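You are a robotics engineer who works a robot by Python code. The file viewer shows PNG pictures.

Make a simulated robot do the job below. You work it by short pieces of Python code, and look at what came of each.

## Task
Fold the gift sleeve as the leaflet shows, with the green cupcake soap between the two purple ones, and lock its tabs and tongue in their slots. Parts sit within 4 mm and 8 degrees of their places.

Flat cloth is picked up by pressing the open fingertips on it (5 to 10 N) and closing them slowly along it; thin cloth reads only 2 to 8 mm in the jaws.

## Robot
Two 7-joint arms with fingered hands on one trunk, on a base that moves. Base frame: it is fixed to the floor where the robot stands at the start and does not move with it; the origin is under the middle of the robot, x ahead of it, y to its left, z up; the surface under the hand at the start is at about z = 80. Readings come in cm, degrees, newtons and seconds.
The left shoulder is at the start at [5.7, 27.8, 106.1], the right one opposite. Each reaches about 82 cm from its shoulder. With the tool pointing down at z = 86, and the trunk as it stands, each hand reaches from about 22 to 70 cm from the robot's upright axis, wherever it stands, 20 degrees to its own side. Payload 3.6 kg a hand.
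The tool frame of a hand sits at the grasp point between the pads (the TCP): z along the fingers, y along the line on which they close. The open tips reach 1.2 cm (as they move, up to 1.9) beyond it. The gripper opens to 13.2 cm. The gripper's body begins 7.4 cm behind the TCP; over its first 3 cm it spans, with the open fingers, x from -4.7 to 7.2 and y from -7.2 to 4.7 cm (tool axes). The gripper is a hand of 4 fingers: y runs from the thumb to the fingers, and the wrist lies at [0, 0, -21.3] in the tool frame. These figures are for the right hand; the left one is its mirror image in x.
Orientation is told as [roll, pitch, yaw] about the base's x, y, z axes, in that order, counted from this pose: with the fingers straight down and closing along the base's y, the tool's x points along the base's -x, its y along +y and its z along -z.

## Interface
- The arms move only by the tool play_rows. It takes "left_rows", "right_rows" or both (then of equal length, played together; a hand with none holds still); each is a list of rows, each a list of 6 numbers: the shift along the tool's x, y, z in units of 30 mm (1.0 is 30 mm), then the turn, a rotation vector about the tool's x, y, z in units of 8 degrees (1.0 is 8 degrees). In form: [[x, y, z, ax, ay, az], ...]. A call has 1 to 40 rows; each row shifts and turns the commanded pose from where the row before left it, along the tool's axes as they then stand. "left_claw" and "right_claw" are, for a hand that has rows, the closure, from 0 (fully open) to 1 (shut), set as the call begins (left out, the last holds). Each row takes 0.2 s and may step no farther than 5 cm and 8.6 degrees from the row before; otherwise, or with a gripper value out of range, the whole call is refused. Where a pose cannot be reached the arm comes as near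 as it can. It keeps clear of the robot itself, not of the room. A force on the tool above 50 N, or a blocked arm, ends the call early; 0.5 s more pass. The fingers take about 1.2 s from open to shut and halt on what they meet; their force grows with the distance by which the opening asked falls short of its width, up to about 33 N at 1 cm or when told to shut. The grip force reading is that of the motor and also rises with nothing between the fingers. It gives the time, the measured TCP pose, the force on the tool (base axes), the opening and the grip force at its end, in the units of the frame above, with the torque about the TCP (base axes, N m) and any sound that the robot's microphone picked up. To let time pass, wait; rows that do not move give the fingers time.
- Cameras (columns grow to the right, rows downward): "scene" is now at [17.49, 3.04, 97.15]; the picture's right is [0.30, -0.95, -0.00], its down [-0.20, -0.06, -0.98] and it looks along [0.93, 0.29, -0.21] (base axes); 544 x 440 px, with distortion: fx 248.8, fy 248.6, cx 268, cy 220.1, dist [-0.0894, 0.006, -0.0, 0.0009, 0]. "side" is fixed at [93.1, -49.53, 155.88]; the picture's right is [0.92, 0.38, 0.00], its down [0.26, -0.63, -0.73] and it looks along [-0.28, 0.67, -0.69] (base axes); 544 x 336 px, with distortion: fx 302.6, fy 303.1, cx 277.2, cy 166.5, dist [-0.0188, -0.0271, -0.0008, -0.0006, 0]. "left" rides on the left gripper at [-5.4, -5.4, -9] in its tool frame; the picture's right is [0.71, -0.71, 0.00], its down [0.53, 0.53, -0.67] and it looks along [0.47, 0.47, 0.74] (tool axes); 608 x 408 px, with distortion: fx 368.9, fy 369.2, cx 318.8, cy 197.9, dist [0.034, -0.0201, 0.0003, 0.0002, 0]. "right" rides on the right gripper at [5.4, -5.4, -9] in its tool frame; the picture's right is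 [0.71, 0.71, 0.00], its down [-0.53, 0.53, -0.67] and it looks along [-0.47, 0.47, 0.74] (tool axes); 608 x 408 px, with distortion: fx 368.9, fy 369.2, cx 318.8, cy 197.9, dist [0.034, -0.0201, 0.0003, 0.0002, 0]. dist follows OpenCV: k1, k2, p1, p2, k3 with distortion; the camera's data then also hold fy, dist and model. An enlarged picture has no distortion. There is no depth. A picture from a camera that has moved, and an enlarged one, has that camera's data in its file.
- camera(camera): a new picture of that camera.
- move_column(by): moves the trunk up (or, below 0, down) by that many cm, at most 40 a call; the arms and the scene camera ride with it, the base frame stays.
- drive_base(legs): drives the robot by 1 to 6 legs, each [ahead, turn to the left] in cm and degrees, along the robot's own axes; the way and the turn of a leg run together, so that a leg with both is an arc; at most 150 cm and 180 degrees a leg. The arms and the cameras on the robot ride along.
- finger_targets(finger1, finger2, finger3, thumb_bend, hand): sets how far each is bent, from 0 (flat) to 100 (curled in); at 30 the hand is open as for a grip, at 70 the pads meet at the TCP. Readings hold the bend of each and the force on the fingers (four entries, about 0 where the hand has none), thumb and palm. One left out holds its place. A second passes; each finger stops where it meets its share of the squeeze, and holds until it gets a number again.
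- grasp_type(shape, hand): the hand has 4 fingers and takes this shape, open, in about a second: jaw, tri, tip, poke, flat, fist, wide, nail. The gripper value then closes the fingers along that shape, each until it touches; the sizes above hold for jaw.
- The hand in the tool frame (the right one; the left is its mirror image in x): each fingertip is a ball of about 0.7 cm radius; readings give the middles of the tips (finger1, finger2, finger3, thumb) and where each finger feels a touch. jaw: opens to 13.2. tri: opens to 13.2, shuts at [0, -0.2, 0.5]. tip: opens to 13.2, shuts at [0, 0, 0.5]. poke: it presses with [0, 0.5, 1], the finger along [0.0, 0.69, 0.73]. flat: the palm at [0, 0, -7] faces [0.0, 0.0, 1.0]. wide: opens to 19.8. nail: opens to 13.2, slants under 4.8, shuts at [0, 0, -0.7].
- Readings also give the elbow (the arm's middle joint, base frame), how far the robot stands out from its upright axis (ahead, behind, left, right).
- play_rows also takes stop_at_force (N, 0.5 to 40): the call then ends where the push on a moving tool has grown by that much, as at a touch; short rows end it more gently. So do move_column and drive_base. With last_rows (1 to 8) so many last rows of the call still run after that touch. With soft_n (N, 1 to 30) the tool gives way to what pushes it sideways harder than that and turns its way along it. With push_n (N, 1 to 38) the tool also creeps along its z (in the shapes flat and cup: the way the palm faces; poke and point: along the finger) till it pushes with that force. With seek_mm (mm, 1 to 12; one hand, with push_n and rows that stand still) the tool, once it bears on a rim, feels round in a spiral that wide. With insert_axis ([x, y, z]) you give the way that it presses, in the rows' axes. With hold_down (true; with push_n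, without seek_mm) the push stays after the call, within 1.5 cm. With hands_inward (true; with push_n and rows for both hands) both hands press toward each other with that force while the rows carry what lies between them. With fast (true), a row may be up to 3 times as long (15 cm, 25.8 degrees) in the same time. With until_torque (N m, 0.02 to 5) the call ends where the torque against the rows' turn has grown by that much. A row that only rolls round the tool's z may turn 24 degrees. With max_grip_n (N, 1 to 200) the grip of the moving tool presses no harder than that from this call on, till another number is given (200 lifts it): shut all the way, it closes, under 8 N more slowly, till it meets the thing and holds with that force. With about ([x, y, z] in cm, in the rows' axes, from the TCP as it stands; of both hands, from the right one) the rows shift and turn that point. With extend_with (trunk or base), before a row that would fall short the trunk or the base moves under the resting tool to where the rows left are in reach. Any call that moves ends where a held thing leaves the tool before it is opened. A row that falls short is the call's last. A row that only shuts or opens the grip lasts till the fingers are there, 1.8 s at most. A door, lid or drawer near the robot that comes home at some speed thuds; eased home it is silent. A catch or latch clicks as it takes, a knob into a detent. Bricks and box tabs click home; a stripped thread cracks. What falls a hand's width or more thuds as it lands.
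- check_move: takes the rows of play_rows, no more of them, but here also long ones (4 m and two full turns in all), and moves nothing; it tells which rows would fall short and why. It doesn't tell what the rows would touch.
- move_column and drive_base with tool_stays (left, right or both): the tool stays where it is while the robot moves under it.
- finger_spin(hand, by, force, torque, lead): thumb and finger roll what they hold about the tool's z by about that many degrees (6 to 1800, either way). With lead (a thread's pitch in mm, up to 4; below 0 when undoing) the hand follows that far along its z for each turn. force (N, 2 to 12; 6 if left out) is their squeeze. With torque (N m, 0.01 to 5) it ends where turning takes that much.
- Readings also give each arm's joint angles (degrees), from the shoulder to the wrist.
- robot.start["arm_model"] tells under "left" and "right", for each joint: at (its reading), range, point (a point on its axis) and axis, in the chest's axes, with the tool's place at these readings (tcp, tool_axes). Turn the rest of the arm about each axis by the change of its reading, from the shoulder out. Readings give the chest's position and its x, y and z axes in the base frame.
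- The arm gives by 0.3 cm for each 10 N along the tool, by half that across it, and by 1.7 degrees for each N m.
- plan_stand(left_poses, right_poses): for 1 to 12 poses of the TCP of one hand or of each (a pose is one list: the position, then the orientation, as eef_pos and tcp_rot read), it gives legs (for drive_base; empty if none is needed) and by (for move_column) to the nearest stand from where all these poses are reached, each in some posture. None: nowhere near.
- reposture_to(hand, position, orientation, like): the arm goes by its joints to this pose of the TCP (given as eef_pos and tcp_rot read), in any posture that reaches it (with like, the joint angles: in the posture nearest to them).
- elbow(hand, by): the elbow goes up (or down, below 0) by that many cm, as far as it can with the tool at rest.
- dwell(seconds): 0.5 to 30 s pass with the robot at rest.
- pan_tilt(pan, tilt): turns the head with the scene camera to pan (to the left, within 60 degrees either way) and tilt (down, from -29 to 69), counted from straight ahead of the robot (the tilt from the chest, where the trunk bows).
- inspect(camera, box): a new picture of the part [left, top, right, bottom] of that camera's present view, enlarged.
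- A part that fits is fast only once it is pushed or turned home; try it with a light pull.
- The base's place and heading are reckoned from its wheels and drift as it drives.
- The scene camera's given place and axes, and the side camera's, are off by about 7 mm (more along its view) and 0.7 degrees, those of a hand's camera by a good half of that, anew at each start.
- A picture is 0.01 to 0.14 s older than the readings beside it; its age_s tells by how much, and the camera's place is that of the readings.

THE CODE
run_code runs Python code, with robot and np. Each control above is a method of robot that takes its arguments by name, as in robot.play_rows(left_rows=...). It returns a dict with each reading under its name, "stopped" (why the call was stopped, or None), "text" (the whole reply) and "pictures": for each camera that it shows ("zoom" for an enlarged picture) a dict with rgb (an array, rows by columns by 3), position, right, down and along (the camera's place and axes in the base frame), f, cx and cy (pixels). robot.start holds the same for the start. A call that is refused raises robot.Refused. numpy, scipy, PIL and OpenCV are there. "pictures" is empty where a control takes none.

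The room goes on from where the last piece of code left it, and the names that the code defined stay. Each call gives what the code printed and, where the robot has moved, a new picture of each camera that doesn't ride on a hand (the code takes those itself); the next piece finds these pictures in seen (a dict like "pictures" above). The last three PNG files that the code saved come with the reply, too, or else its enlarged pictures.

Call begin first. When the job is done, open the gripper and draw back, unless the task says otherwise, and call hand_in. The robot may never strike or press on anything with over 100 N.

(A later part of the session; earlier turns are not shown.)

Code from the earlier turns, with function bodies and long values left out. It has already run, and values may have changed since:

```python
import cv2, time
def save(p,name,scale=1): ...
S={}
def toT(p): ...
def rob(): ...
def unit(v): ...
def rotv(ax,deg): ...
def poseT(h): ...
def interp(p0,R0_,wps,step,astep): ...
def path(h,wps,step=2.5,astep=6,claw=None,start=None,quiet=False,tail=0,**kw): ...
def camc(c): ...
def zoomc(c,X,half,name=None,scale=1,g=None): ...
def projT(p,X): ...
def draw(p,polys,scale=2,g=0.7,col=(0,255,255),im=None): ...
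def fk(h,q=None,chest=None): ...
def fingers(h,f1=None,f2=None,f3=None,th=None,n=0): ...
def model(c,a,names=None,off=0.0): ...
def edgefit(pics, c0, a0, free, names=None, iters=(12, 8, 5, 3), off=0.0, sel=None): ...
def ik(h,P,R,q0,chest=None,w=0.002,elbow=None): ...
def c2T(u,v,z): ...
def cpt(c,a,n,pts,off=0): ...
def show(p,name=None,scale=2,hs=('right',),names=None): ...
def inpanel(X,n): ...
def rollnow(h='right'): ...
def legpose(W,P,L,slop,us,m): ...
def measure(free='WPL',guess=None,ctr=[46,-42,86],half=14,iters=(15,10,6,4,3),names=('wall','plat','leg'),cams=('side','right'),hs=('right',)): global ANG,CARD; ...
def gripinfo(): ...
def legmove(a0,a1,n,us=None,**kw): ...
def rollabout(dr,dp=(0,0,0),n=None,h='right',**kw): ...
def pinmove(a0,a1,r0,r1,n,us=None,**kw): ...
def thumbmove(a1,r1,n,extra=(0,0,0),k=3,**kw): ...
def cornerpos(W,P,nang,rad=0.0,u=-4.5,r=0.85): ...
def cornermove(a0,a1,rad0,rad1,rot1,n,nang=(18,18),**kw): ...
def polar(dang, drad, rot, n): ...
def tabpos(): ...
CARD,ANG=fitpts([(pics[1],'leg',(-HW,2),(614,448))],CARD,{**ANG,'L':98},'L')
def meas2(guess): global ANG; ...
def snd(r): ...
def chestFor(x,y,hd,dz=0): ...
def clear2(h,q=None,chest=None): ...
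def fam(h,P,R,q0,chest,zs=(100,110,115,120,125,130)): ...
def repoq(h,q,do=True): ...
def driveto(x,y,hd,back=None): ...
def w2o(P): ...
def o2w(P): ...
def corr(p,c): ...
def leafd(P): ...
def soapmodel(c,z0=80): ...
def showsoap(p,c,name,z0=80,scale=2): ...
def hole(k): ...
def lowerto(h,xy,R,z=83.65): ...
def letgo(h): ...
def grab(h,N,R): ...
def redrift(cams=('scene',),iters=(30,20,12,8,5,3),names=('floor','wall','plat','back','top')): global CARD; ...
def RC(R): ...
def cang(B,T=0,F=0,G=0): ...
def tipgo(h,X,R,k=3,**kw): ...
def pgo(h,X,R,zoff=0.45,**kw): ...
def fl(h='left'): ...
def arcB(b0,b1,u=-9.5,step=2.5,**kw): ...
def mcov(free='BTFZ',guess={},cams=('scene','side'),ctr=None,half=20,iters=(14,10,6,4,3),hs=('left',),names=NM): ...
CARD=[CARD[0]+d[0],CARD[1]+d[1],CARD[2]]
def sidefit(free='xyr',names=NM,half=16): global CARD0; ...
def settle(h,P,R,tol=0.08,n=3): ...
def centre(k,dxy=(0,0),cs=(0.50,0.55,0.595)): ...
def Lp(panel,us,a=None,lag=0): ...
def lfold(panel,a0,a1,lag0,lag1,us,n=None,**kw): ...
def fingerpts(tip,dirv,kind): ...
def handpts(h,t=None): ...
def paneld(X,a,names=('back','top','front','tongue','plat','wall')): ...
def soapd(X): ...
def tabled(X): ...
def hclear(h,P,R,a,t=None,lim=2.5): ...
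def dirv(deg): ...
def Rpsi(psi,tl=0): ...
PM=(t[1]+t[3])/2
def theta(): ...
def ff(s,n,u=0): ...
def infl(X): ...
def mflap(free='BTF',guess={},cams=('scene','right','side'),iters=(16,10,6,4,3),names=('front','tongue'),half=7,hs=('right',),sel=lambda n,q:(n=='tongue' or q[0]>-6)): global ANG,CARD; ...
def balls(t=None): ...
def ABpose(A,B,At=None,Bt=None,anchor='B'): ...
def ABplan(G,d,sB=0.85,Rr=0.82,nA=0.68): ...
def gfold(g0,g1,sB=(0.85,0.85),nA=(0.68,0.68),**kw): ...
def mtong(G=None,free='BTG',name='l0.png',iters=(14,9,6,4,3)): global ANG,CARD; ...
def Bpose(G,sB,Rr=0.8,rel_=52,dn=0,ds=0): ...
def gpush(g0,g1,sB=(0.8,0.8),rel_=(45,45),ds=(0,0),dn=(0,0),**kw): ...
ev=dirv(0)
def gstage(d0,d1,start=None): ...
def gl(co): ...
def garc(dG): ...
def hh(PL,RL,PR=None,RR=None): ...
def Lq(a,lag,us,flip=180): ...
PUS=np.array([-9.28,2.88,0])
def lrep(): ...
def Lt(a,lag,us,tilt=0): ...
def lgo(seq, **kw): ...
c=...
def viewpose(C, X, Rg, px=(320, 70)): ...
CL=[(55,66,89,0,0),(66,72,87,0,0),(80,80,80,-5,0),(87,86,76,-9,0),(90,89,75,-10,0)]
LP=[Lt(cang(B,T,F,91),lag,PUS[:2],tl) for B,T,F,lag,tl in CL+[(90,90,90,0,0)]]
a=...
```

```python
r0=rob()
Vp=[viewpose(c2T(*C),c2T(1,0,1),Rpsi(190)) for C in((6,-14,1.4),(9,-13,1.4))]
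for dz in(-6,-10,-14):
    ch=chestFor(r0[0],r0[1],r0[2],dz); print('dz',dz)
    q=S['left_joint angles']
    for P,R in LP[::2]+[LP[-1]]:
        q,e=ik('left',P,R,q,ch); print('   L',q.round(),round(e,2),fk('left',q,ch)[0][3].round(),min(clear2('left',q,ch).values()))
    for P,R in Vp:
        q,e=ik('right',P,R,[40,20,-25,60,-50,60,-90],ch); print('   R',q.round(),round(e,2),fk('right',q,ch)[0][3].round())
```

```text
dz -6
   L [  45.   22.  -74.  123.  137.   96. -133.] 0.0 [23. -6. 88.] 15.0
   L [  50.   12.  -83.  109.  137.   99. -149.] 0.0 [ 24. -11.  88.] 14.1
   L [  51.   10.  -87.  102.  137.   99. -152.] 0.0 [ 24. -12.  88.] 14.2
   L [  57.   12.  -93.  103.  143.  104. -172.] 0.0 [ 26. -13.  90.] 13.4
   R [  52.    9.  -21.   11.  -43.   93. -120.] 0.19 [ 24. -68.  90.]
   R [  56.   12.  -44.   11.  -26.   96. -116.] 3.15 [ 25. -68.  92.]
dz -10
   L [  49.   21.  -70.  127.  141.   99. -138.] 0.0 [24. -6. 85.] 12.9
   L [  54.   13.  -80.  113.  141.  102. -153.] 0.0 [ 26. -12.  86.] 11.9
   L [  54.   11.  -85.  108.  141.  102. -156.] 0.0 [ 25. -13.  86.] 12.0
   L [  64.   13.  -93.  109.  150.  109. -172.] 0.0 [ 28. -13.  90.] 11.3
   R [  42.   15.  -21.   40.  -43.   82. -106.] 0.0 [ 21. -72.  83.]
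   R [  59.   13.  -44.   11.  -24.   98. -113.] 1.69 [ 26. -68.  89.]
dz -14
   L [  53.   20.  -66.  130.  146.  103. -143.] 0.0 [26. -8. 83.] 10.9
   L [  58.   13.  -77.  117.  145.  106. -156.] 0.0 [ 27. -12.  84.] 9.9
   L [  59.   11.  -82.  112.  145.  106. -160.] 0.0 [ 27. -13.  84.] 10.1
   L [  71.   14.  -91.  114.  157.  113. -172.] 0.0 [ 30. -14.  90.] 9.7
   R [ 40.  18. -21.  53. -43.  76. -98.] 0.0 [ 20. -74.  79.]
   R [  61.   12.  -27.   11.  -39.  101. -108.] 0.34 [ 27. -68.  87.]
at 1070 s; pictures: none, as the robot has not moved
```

```python
q0=np.array(S['right_joint angles']); print(q0)
for C in((4,-18,1.3),(8,-17,1.3),(11,-15,1.3)):
  for sp in(90,115,135,160):
    Rg=Rpsi(165)@rotv([0,0,1],sp)
    P,R=viewpose(c2T(*C),c2T(1,0,1),Rg,px=(320,60)); q,e=ik('right',P,R,q0+[0,0,0,0,0,0,sp-45])
    print(C,sp,inpanel(P,'floor').round(1),R[:,2].round(2),q.round(),round(e,2),hclear('right',P,R,cang(87,86,76,91),lim=3),min(hh(*L,P,R)[0] for L in LP))
```

```text
[ 50.5  51.6 -60.   99.4 -88.8  37.8 -10.1]
(4, -18, 1.3) 90 [[-0.4 -7.4  4. ]] [ 0.19  0.94 -0.28] [ 37.  34. -37.  72. -59.  52.   6.] 0.0 {} 6.8
(4, -18, 1.3) 115 [[ 0.9 -7.1  4.8]] [ 0.06  0.93 -0.36] [ 45.  33. -41.  63. -59.  62.  29.] 0.0 {} 8.0
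(4, -18, 1.3) 135 [[ 2.2 -6.9  5. ]] [-0.05  0.92 -0.38] [ 53.  28. -41.  47. -58.  74.  42.] 0.0 {} 9.5
(4, -18, 1.3) 160 [[ 3.7 -6.7  4.6]] [-0.2   0.92 -0.35] [ 67.  17. -53.  11. -45.  89.  48.] 1.17 {} 11.5
(8, -17, 1.3) 90 [[ 1.3 -7.6  4. ]] [-0.03  0.96 -0.28] [ 49.  27. -37.  47. -55.  74.  -7.] 0.0 {} 9.1
(8, -17, 1.3) 115 [[ 2.5 -7.1  4.8]] [-0.14  0.92 -0.35] [ 60.  21. -39.  27. -59.  85.  10.] 0.01 {} 9.9
(8, -17, 1.3) 135 [[ 3.7 -6.6  5. ]] [-0.26  0.89 -0.38] [ 69.  17. -60.  11. -41.  90.  21.] 1.64 {} 11.1
(8, -17, 1.3) 160 [[ 5.2 -6.   4.7]] [-0.4   0.85 -0.35] [ 71.  17. -71.  11. -32.  91.  44.] 4.81 {} 13.1
(11, -15, 1.3) 90 [[ 2.6 -7.1  4. ]] [-0.21  0.94 -0.28] [ 65.  17. -53.  11. -42.  91. -24.] 1.24 {} 10.5
(11, -15, 1.3) 115 [[ 3.7 -6.4  4.7]] [-0.32  0.88 -0.35] [ 69.  17. -63.  11. -38.  91.  -1.] 2.71 {} 11.1
(11, -15, 1.3) 135 [[ 4.7 -5.7  5. ]] [-0.42  0.82 -0.38] [ 72.  16. -68.  11. -37.  92.  17.] 4.64 {'thtip/card': 3.0} 12.0
(11, -15, 1.3) 160 [[ 6.1 -4.8  4.7]] [-0.56  0.75 -0.35] [ 73.  15. -74.  11. -33.  93.  40.] 7.73 {'f3/card': 1.8, 'th/card': 2.6, 'thtip/card': 2.1} 13.6
at 1070 s; pictures: none, as the robot has not moved
```

```python
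PV,RV=viewpose(c2T(7,-16,1.3),c2T(1,0,1),Rpsi(165)@rotv([0,0,1],105),px=(320,70))
p,R=poseT('right'); W=[(PV-ev*3,RV),(PV,RV)]
print(min(min(hclear('right',P,Q,ANG,lim=50).values()) for P,Q in interp(p,R,W,2,8)))
r=path('right',W,step=2,astep=7,tail=2); print(S['right_joint angles'])
z=zoomc('right',c2T(0.5,0,1.5),5); show(z,'l0.png',hs=(),names=('wall','plat','front','tongue'))
p=camc('right'); show(p,'l1.png',hs=())
```

```text
5.0
  >> left_touch: [-, [0.04, 0.66, 0.56], -, [0.1, 0.51, 0.15]]
right p [ 50.19 -49.38  84.32] z [-0.05  0.93 -0.36] y [-0.98  0.03  0.22] F [-0.47  0.87 -0.5 ] w 0.0 ff [0.1, 0.0, 0.0, 0.0, 0.0, 0.0]
[54.9, 30.3, -52.8, 48.9, -45.4, 67.9, 7.4]
at 1073 s; pictures: scene, side, l0.png, l1.png
```

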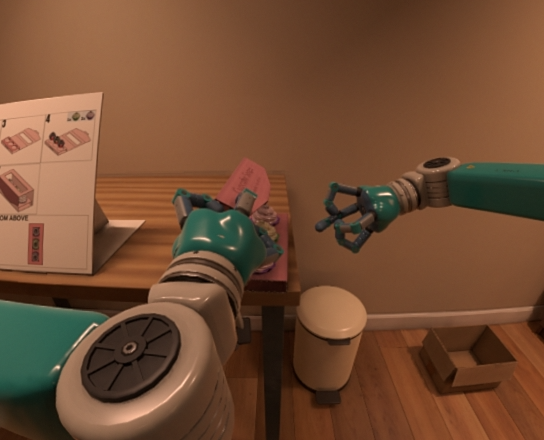

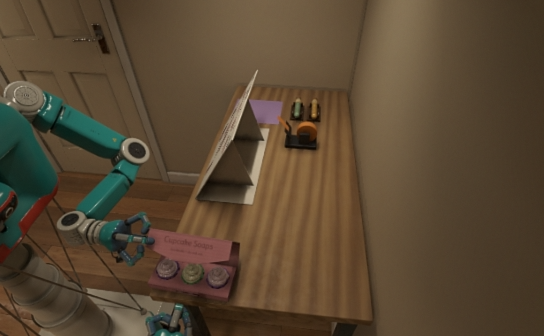

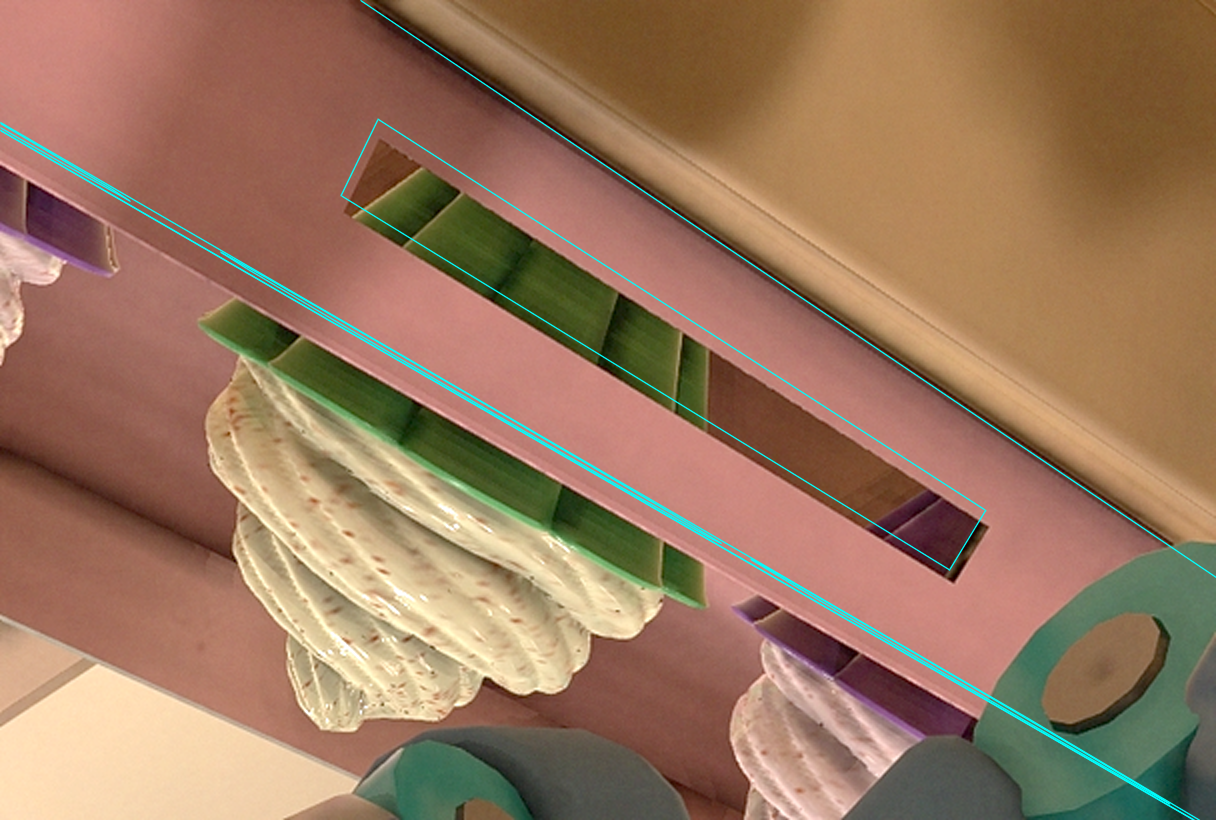

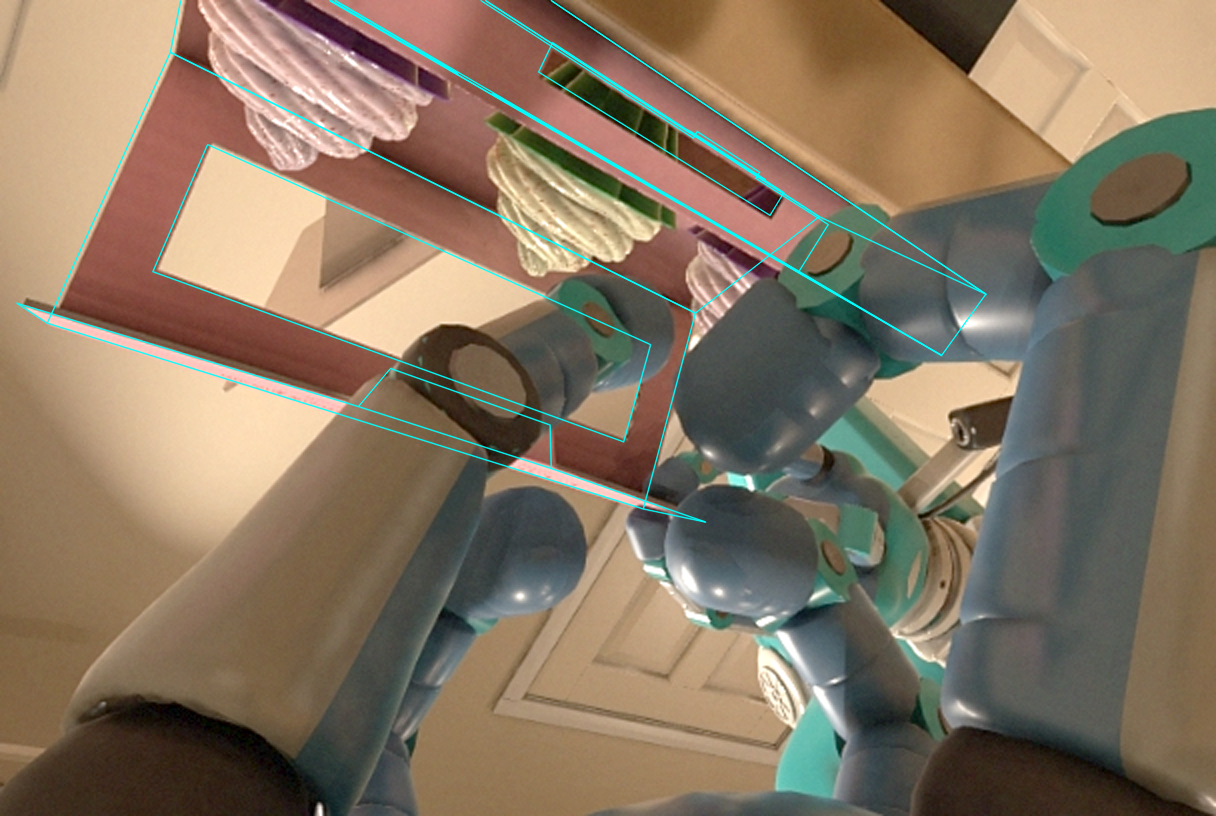

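```python
def frontview(name='l0.png',v=-0.1,ur=(-4.6,5.4),zr=(-0.8,4.2),sc=110,ov=True):
    z=zoomc('right',c2T(0.5,0,1.5),6)
    U,Z=np.meshgrid(np.arange(ur[0],ur[1],1/sc),np.arange(zr[1],zr[0],-1/sc))
    X=np.stack([U.ravel(),np.full(U.size,v),Z.ravel()],1)@rotv([0,0,1],CARD[2]).T+[CARD[0],CARD[1],80.1]
    uv=projT(z,X).astype(np.float32); im=cv2.remap(np.asarray(z['rgb']),uv[:,0].reshape(U.shape),uv[:,1].reshape(U.shape),cv2.INTER_CUBIC)
    if ov:
        C=inpanel(toT(z['position']),'floor')[0]
        for L in model(CARD,ANG,('front','tongue')):
            Lc=inpanel(L,'floor'); k=(v-C[1])/(Lc[:,1]-C[1]); W=C+(Lc-C)*k[:,None]
            cv2.polylines(im,[np.c_[(W[:,0]-ur[0])*sc,(zr[1]-W[:,2])*sc].astype(np.int32)],False,(0,255,255),1)
        for zz in np.arange(0,4.1,0.5): cv2.line(im,(0,int((zr[1]-zz)*sc)),(25 if zz%1 else 50,int((zr[1]-zz)*sc)),(255,255,0),1)
        print('camera in card frame',C.round(2))
    save(im,name); return z
frontview('l2.png')
PUS=np.array([-9.33,2.85,0])
r=lgo([(55,66,89,3,0)]+CL[1:3],stop_at_force=3)
r=lgo(CL[2:4],stop_at_force=2)
z=frontview()
pics=[zoomc('side',c2T(-1,3,5),15)]; show(pics[0],'l1.png',hs=('left',))
```

```text
camera in card frame [  6.55 -15.69   1.78]
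None FL [0.41 0.22 0.34] tq [ 0.03 -0.01 -0.03] [0.0, 12.9, 0.1, 0.0, 12.9, 0.0] FR [ 0.07 -0.21  0.25] [] [45.1, 11.3, -85.9, 100.2, 132.5, 94.7, -142.2]
None FL [0.33 0.34 0.69] tq [ 0.03 -0.03 -0.02] [0.0, 13.3, 0.0, 0.0, 13.2, 0.0] FR [-0.23 -0.07  0.18] [] [45.4, 8.9, -89.0, 94.8, 132.3, 94.8, -143.1]
camera in card frame [  6.53 -15.71   1.77]
at 1079 s; pictures: scene, side, l2.png, l0.png, l1.png
```

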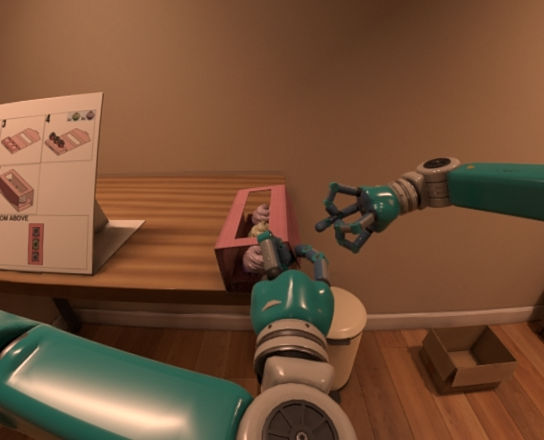

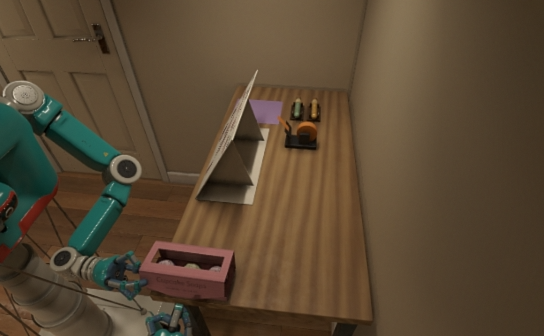

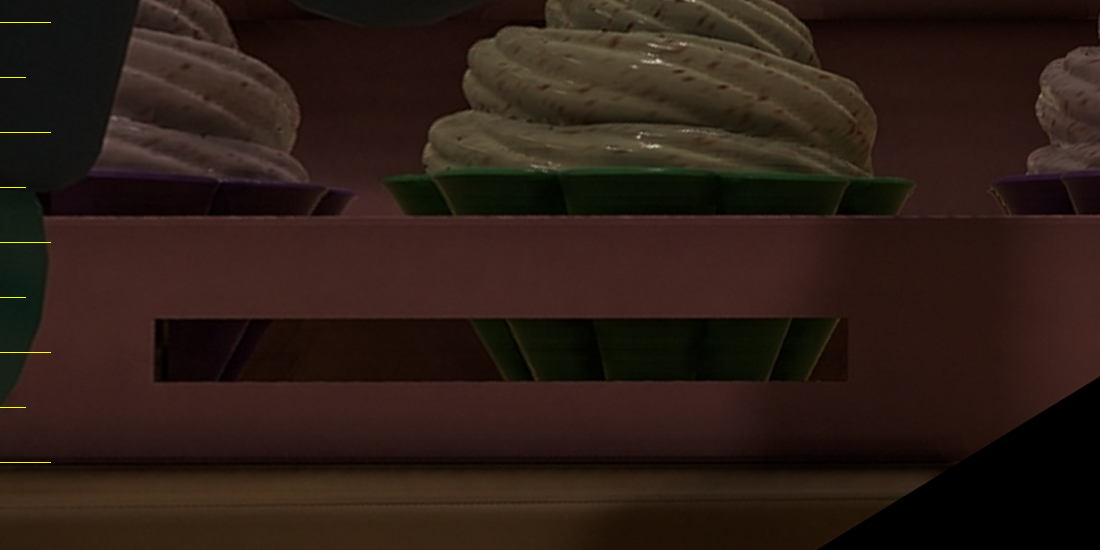

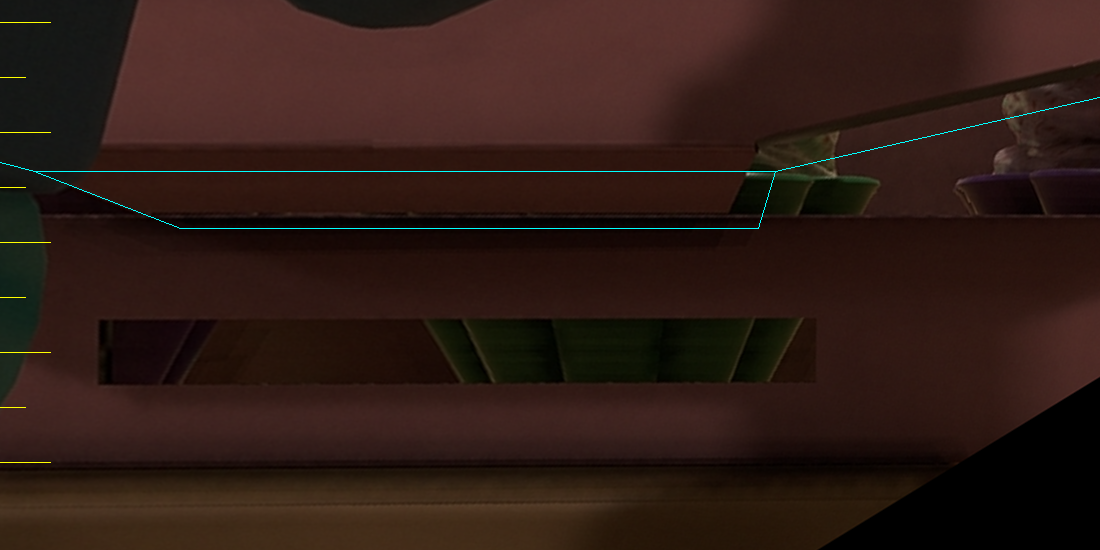

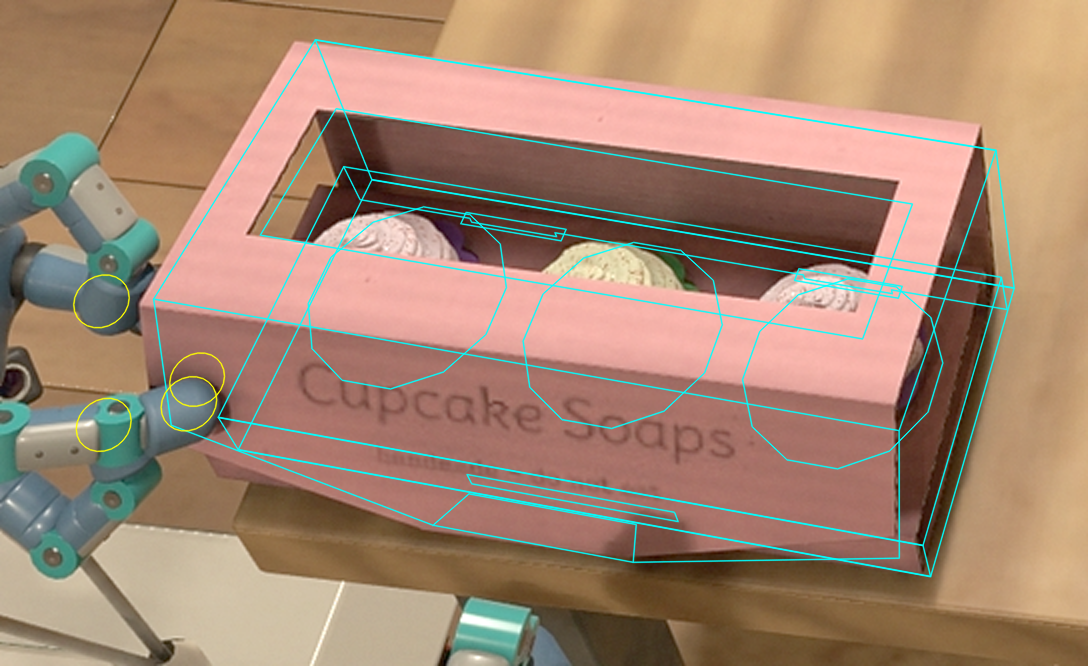

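```python
def fitall(free='xyrBTF',iters=(16,12,8,5,3),cams=('scene','side','right'),showp=True):
    global CARD,ANG
    P={}
    if 'scene' in cams: P['scene']=zoomc('scene',c2T(-2,4,4),14)
    if 'side' in cams: P['side']=zoomc('side',c2T(-1,3,4),15)
    if 'right' in cams: P['right']=camc('right')
    sel=lambda n,q:(n in('top','front','back')) or (n=='wall') or (n=='plat' and q[0]>10.5)
    if free: CARD,ANG=edgefit(list(P.values()),CARD,ANG,free,names=('top','front','back','wall','plat'),iters=iters,sel=sel)
    if showp:
        for i,p in enumerate(P.values()): show(p,f'l{i}.png',hs=('left',),names=('top','front','back','wall','tongue'))
    return P
CARD=[49.1,-43.4,-3.0]
P_=fitall(); lrep()
```

```text
fit [ 49.04 -43.52  -3.36] {'W': 90.5, 'P': 89.0, 'L': 90.5, 'Z': 0.0, 'B': 82.6, 'T': 89.6, 'F': 72.4, 'G': 91.0} n 548 med 0.51
pinch [[-9.38  2.91  0.28]] (8.3, 'f2tip', 'f2') dR [-4.7  0.3 -2.5]
at 1079 s; pictures: l0.png, l1.png, l2.png
```

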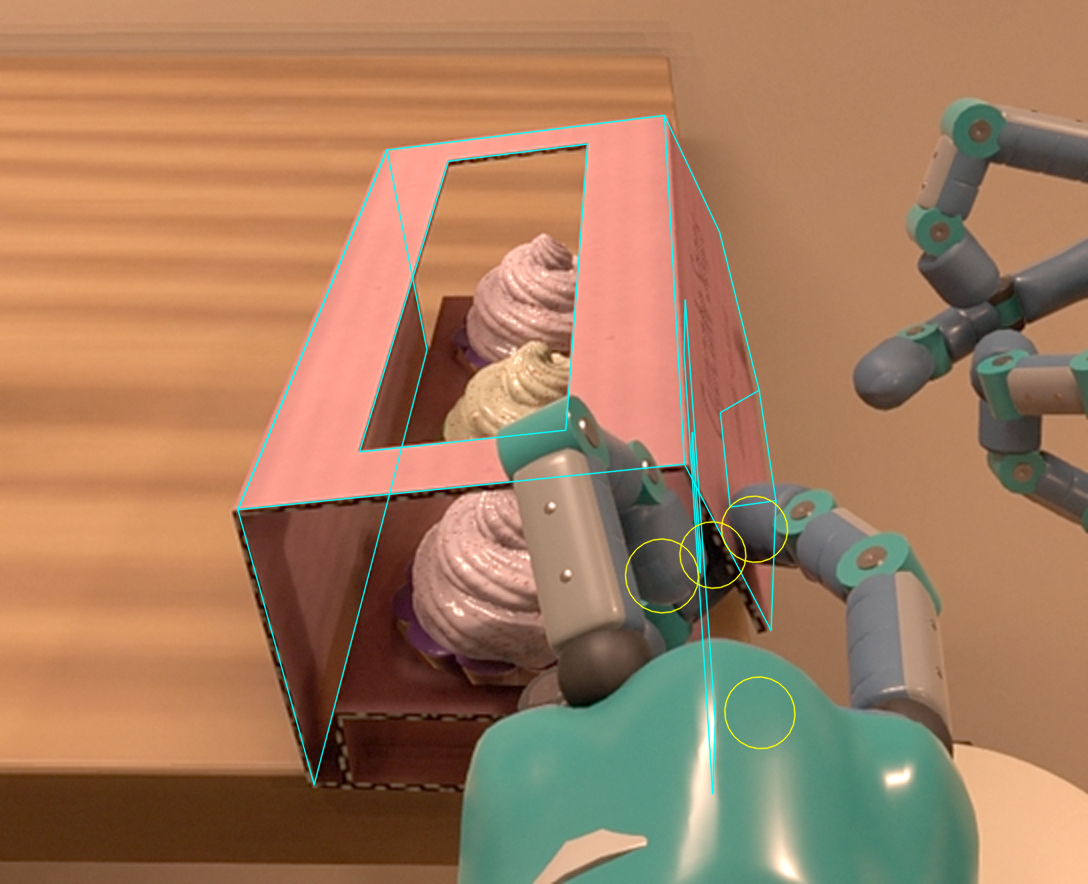

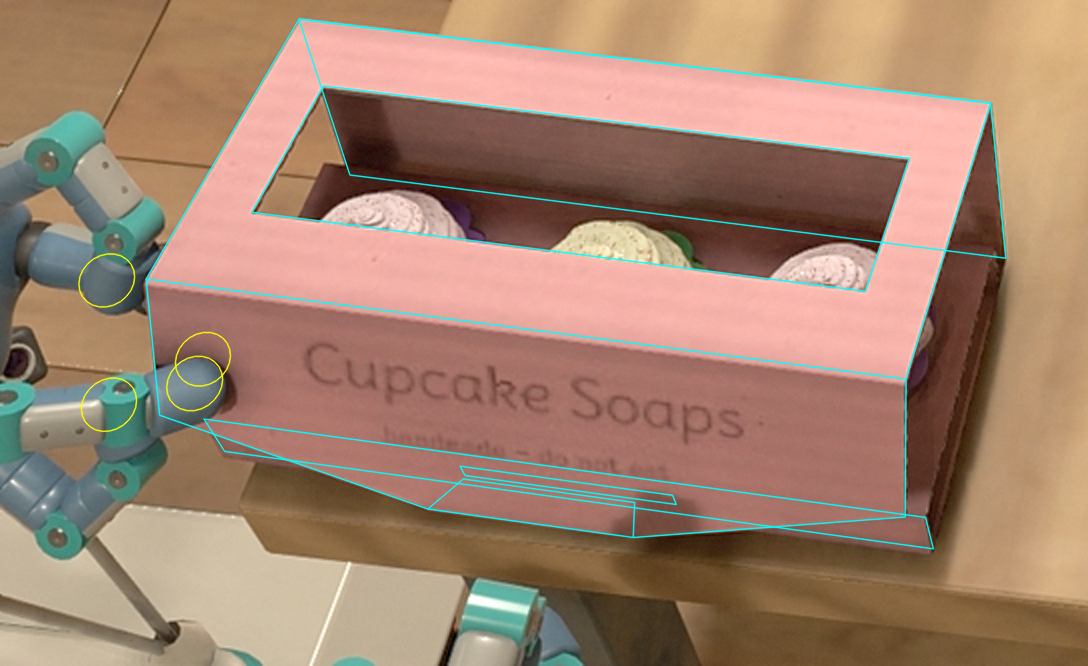

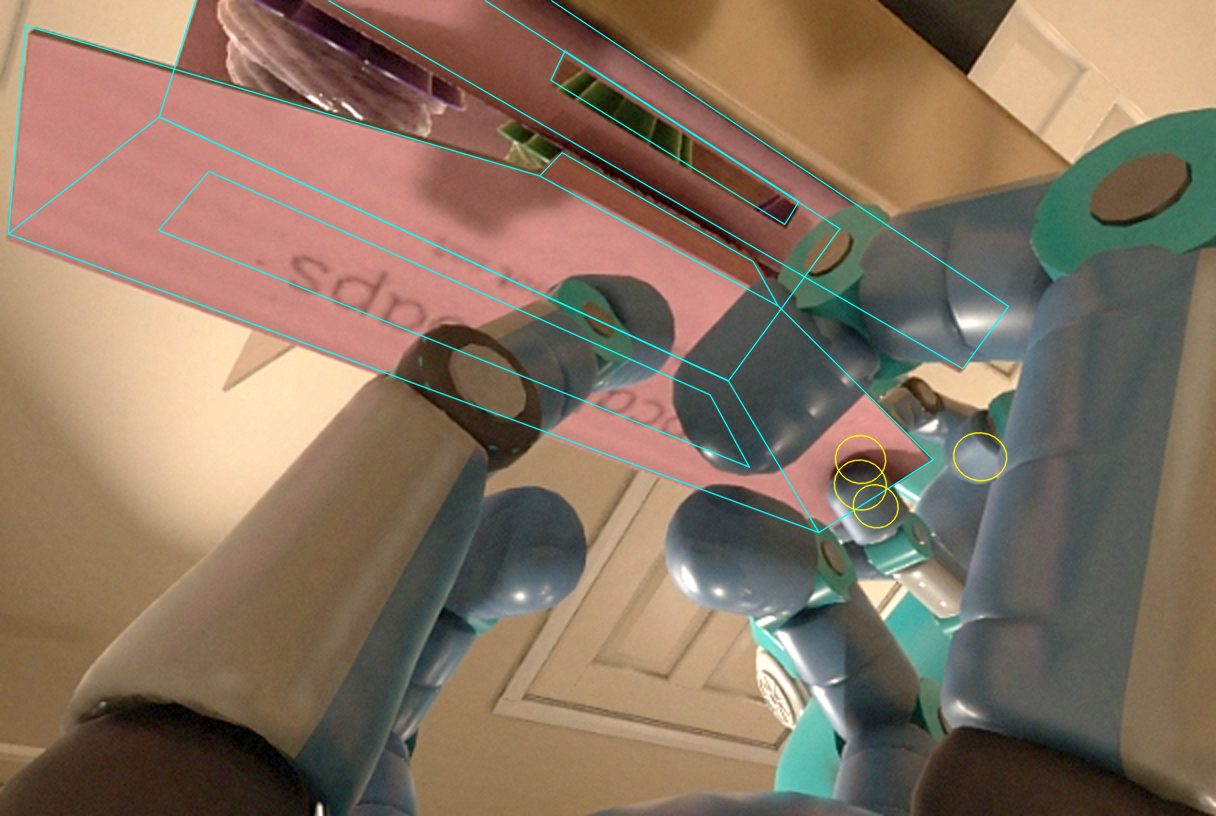

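```python
PUS=np.array([-9.38,2.9,0.24])
def Lt(a,lag,us,tilt=0):
    X,R=Lp('front',us,a,lag); X=cpt(CARD,a,'front',us,PUS[2])[0]; R=R@rotv([1,0,0],tilt); return X-R@PM,R
def tiprep(): print('tongue tip',inpanel(cpt(CARD,ANG,'tongue',(0,1.2)),'floor').round(2),'hinge',inpanel(cpt(CARD,ANG,'tongue',(0,0)),'floor').round(2))
tiprep()
r=lgo([(82.6,89.6,72.4,-4.7,0),(85.5,93.5,71,-5,0)],stop_at_force=2)
P_=fitall(iters=(8,5,3),showp=False); lrep(); tiprep()
show(P_['scene'],'l1.png',hs=('left',),names=('top','front','back','wall','tongue'))
z=frontview()
```

```text
tongue tip [[-0.   -0.8   2.31]] hinge [[-0.   -1.89  2.81]]
None FL [0.41 0.18 0.73] tq [ 0.01  0.01 -0.04] [0.1, 13.8, 0.0, 0.0, 13.8, 0.1] FR [-0.35 -0.01  0.11] [] [45.1, 6.5, -90.0, 90.5, 132.1, 96.5, -146.5]
fit [ 48.98 -43.54  -3.33] {'W': 90.5, 'P': 89.0, 'L': 90.5, 'Z': 0.0, 'B': 85.9, 'T': 93.8, 'F': 71.6, 'G': 91.0} n 523 med 0.51
pinch [[-9.24  2.9   0.2 ]] (8.0, 'f2tip', 'f2') dR [-5.9  0.  -0.2]
tongue tip [[ 0.   -0.56  1.01]] hinge [[ 0.   -1.7   1.38]]
camera in card frame [  6.2  -15.71   1.77]
at 1080 s; pictures: scene, side, l1.png, l0.png
```

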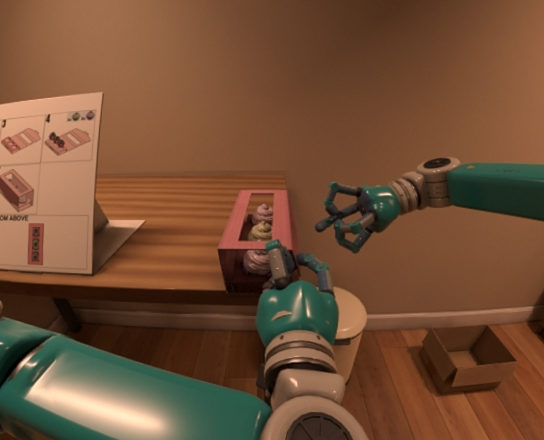

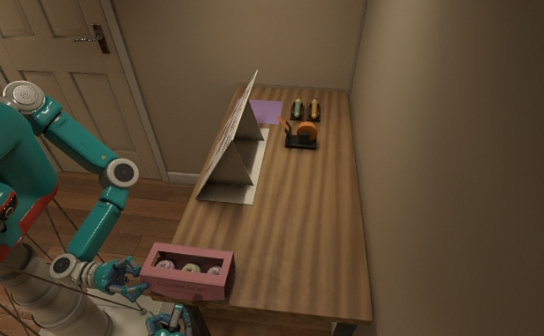

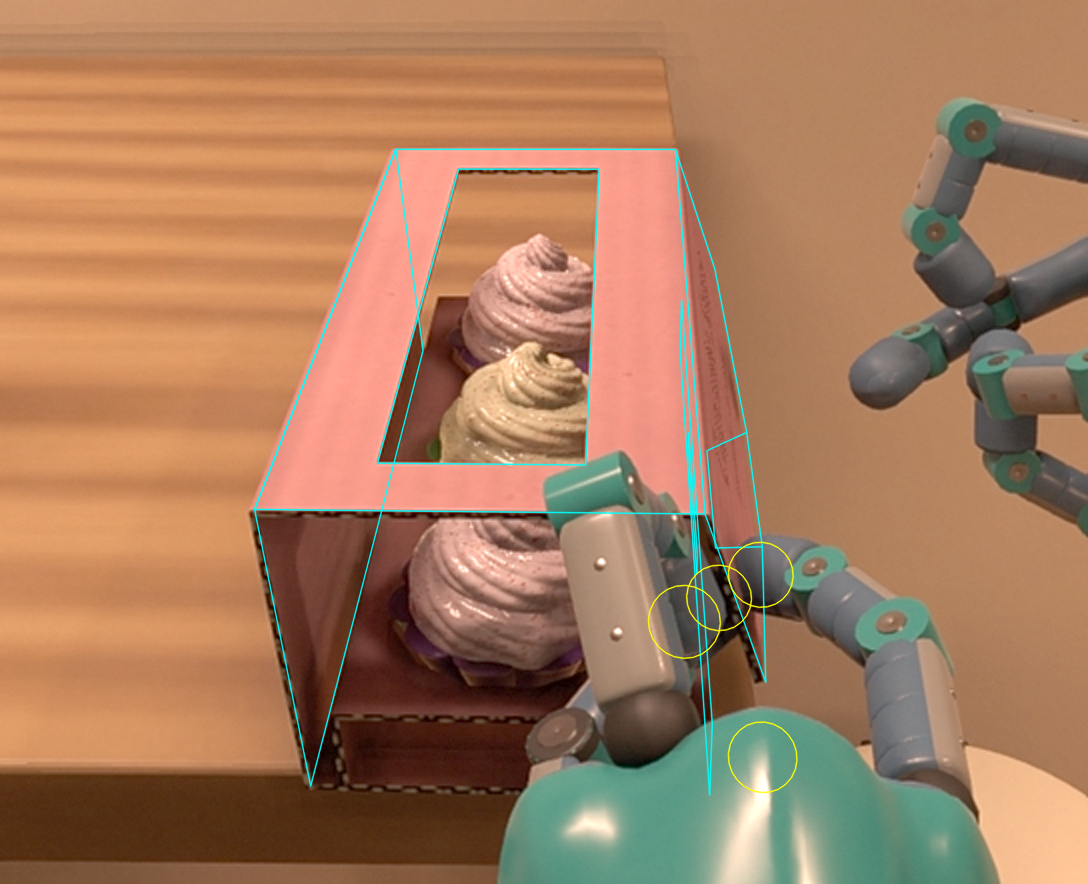

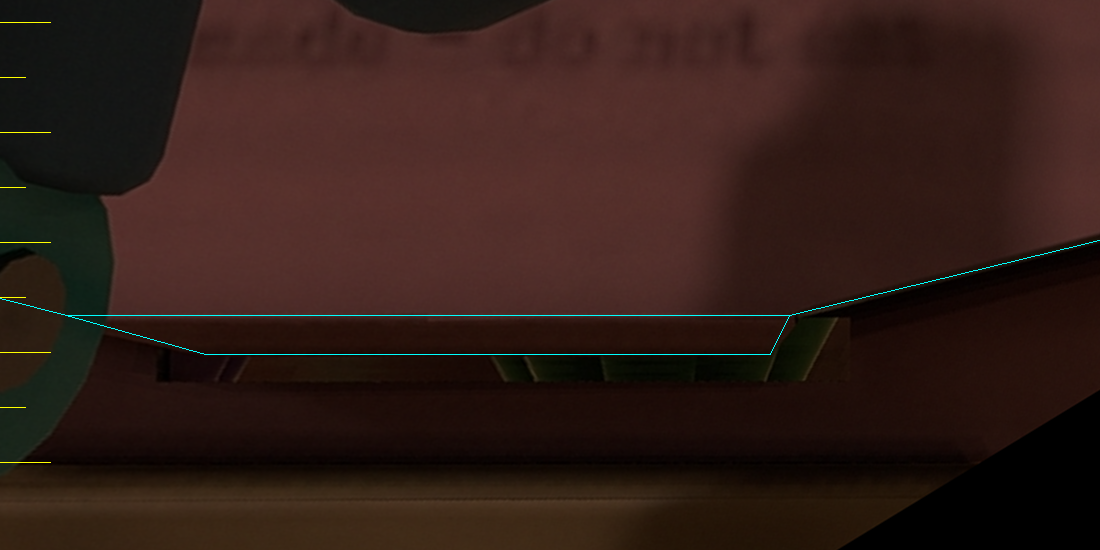

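```python
PUS=np.array([-9.28,2.9,0.22])
r=lgo([(85.9,93.8,71.6,-5.9,0),(86,94.2,77,-4,0),(86.5,93.6,83,-2,0)],stop_at_force=3)
P_=fitall(iters=(8,5,3),showp=False); lrep(); tiprep()
show(P_['scene'],'l1.png',hs=('left',),names=('top','front','back','wall','tongue'))
z=frontview(ov=False)
```

```text
None FL [0.77 0.03 0.47] tq [ 0.02 -0.01 -0.07] [0.0, 13.6, 0.0, 0.0, 13.4, 0.1] FR [ 0.19 -0.11  0.09] ['heard: click'] [47.3, 7.3, -91.9, 91.8, 135.1, 98.7, -160.4]
fit [ 48.97 -43.69  -3.32] {'W': 90.5, 'P': 89.0, 'L': 90.5, 'Z': 0.0, 'B': 84.6, 'T': 95.2, 'F': 81.3, 'G': 91.0} n 529 med 0.51
pinch [[-9.28  2.84  0.14]] (8.3, 'f2tip', 'f2') dR [-0.3  0.3  0.1]
tongue tip [[-0.    0.72  0.92]] hinge [[-0.   -0.47  1.08]]
at 1082 s; pictures: scene, side, l1.png, l0.png
```

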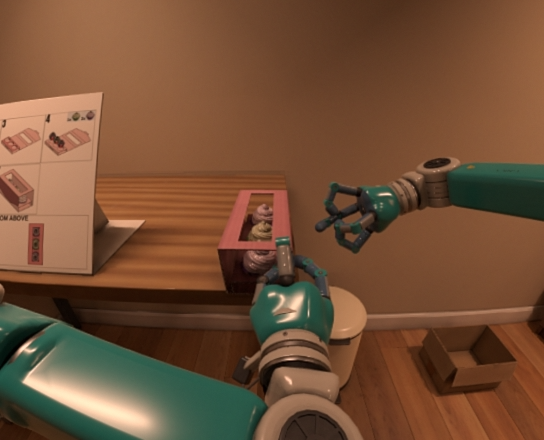

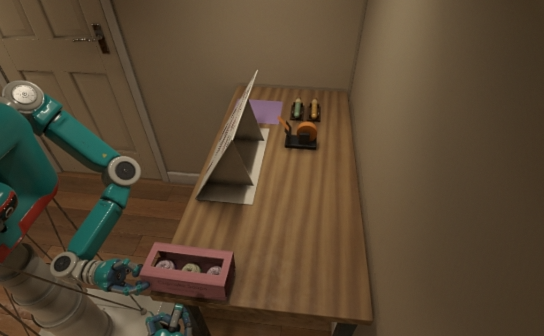

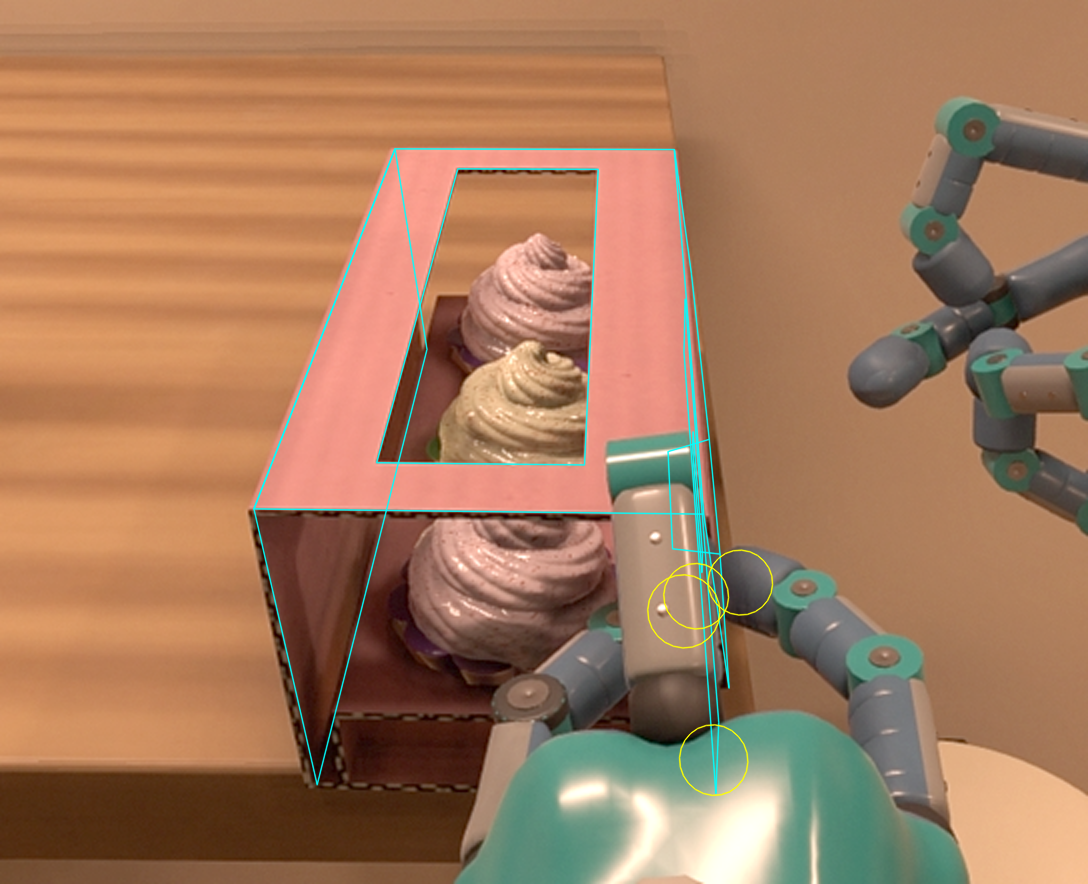

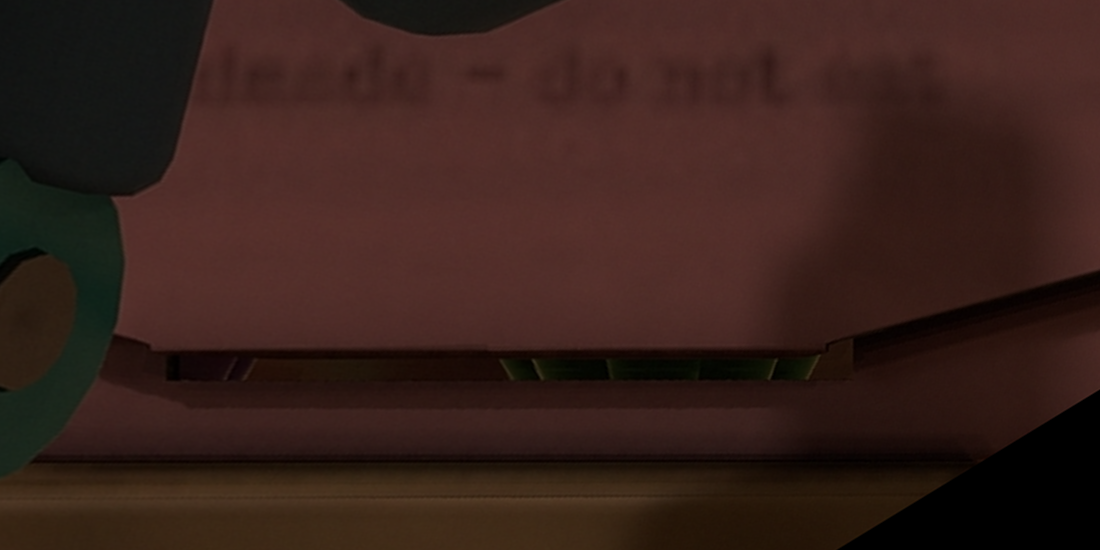

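```python
CARD=[48.98,-43.58,-3.33]
r=lgo([(85.5,94.4,82,-1,0),(87,93,86,1,0)],stop_at_force=3)
r=fingers('left',None,69,None,72); print(snd(r))
r=fingers('left',None,62,None,68); print(snd(r),S['left_touch'])
P_=fitall(iters=(8,5,3),showp=False); tiprep()
show(P_['scene'],'l1.png',hs=('left',),names=('top','front','back','wall','tongue'))
z=frontview(ov=False)
pl,Rl=poseT('left'); print(hclear('left',pl,Rl,ANG,lim=1.5))
```

```text
None FL [0.4  0.18 0.43] tq [-0.01 -0.01 -0.03] [0.0, 13.3, 0.0, 0.1, 13.4, 0.0] FR [-0.36  0.31 -0.19] [] [49.1, 7.6, -93.9, 91.9, 136.7, 100.0, -164.8]
left bend [77.0, 68.0, 76.0, 73.0] tips [[-2.0, 0.07, -2.73], [0.07, 1.0, 0.61], [1.86, -0.04, -2.78], [0.03, -0.56, 0.5]] ff [0.1, 0.0, 0.0, 0.1, 0.6, 0.0]
[]
left bend [77.0, 62.0, 76.0, 70.0] tips [[-2.0, 0.07, -2.73], [0.05, 1.96, 0.58], [1.86, -0.04, -2.78], [0.0, -0.76, 0.36]] ff [0.0, 0.0, 0.0, 0.1, 0.0, 0.0]
[] [None, None, None, [0.06, -0.01, 0.49]]
fit [ 48.91 -44.    -5.08] {'W': 90.5, 'P': 89.0, 'L': 90.5, 'Z': 0.0, 'B': 79.8, 'T': 97.7, 'F': 80.9, 'G': 91.0} n 540 med 0.62
tongue tip [[0.   1.04 1.19]] hinge [[-0.   -0.14  1.41]]
{'f1/card': 0.3, 'f1/table': 1.3, 'f1tip/card': 0.9, 'f2tip/card': 0.9, 'f3/card': 0.3, 'f3tip/card': 0.9, 'th/card': 1.2, 'th/soap': 0.8, 'thtip/card': 0.5, 'thtip/soap': 0.6}
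at 1086 s; pictures: scene, side, l1.png, l0.png
```

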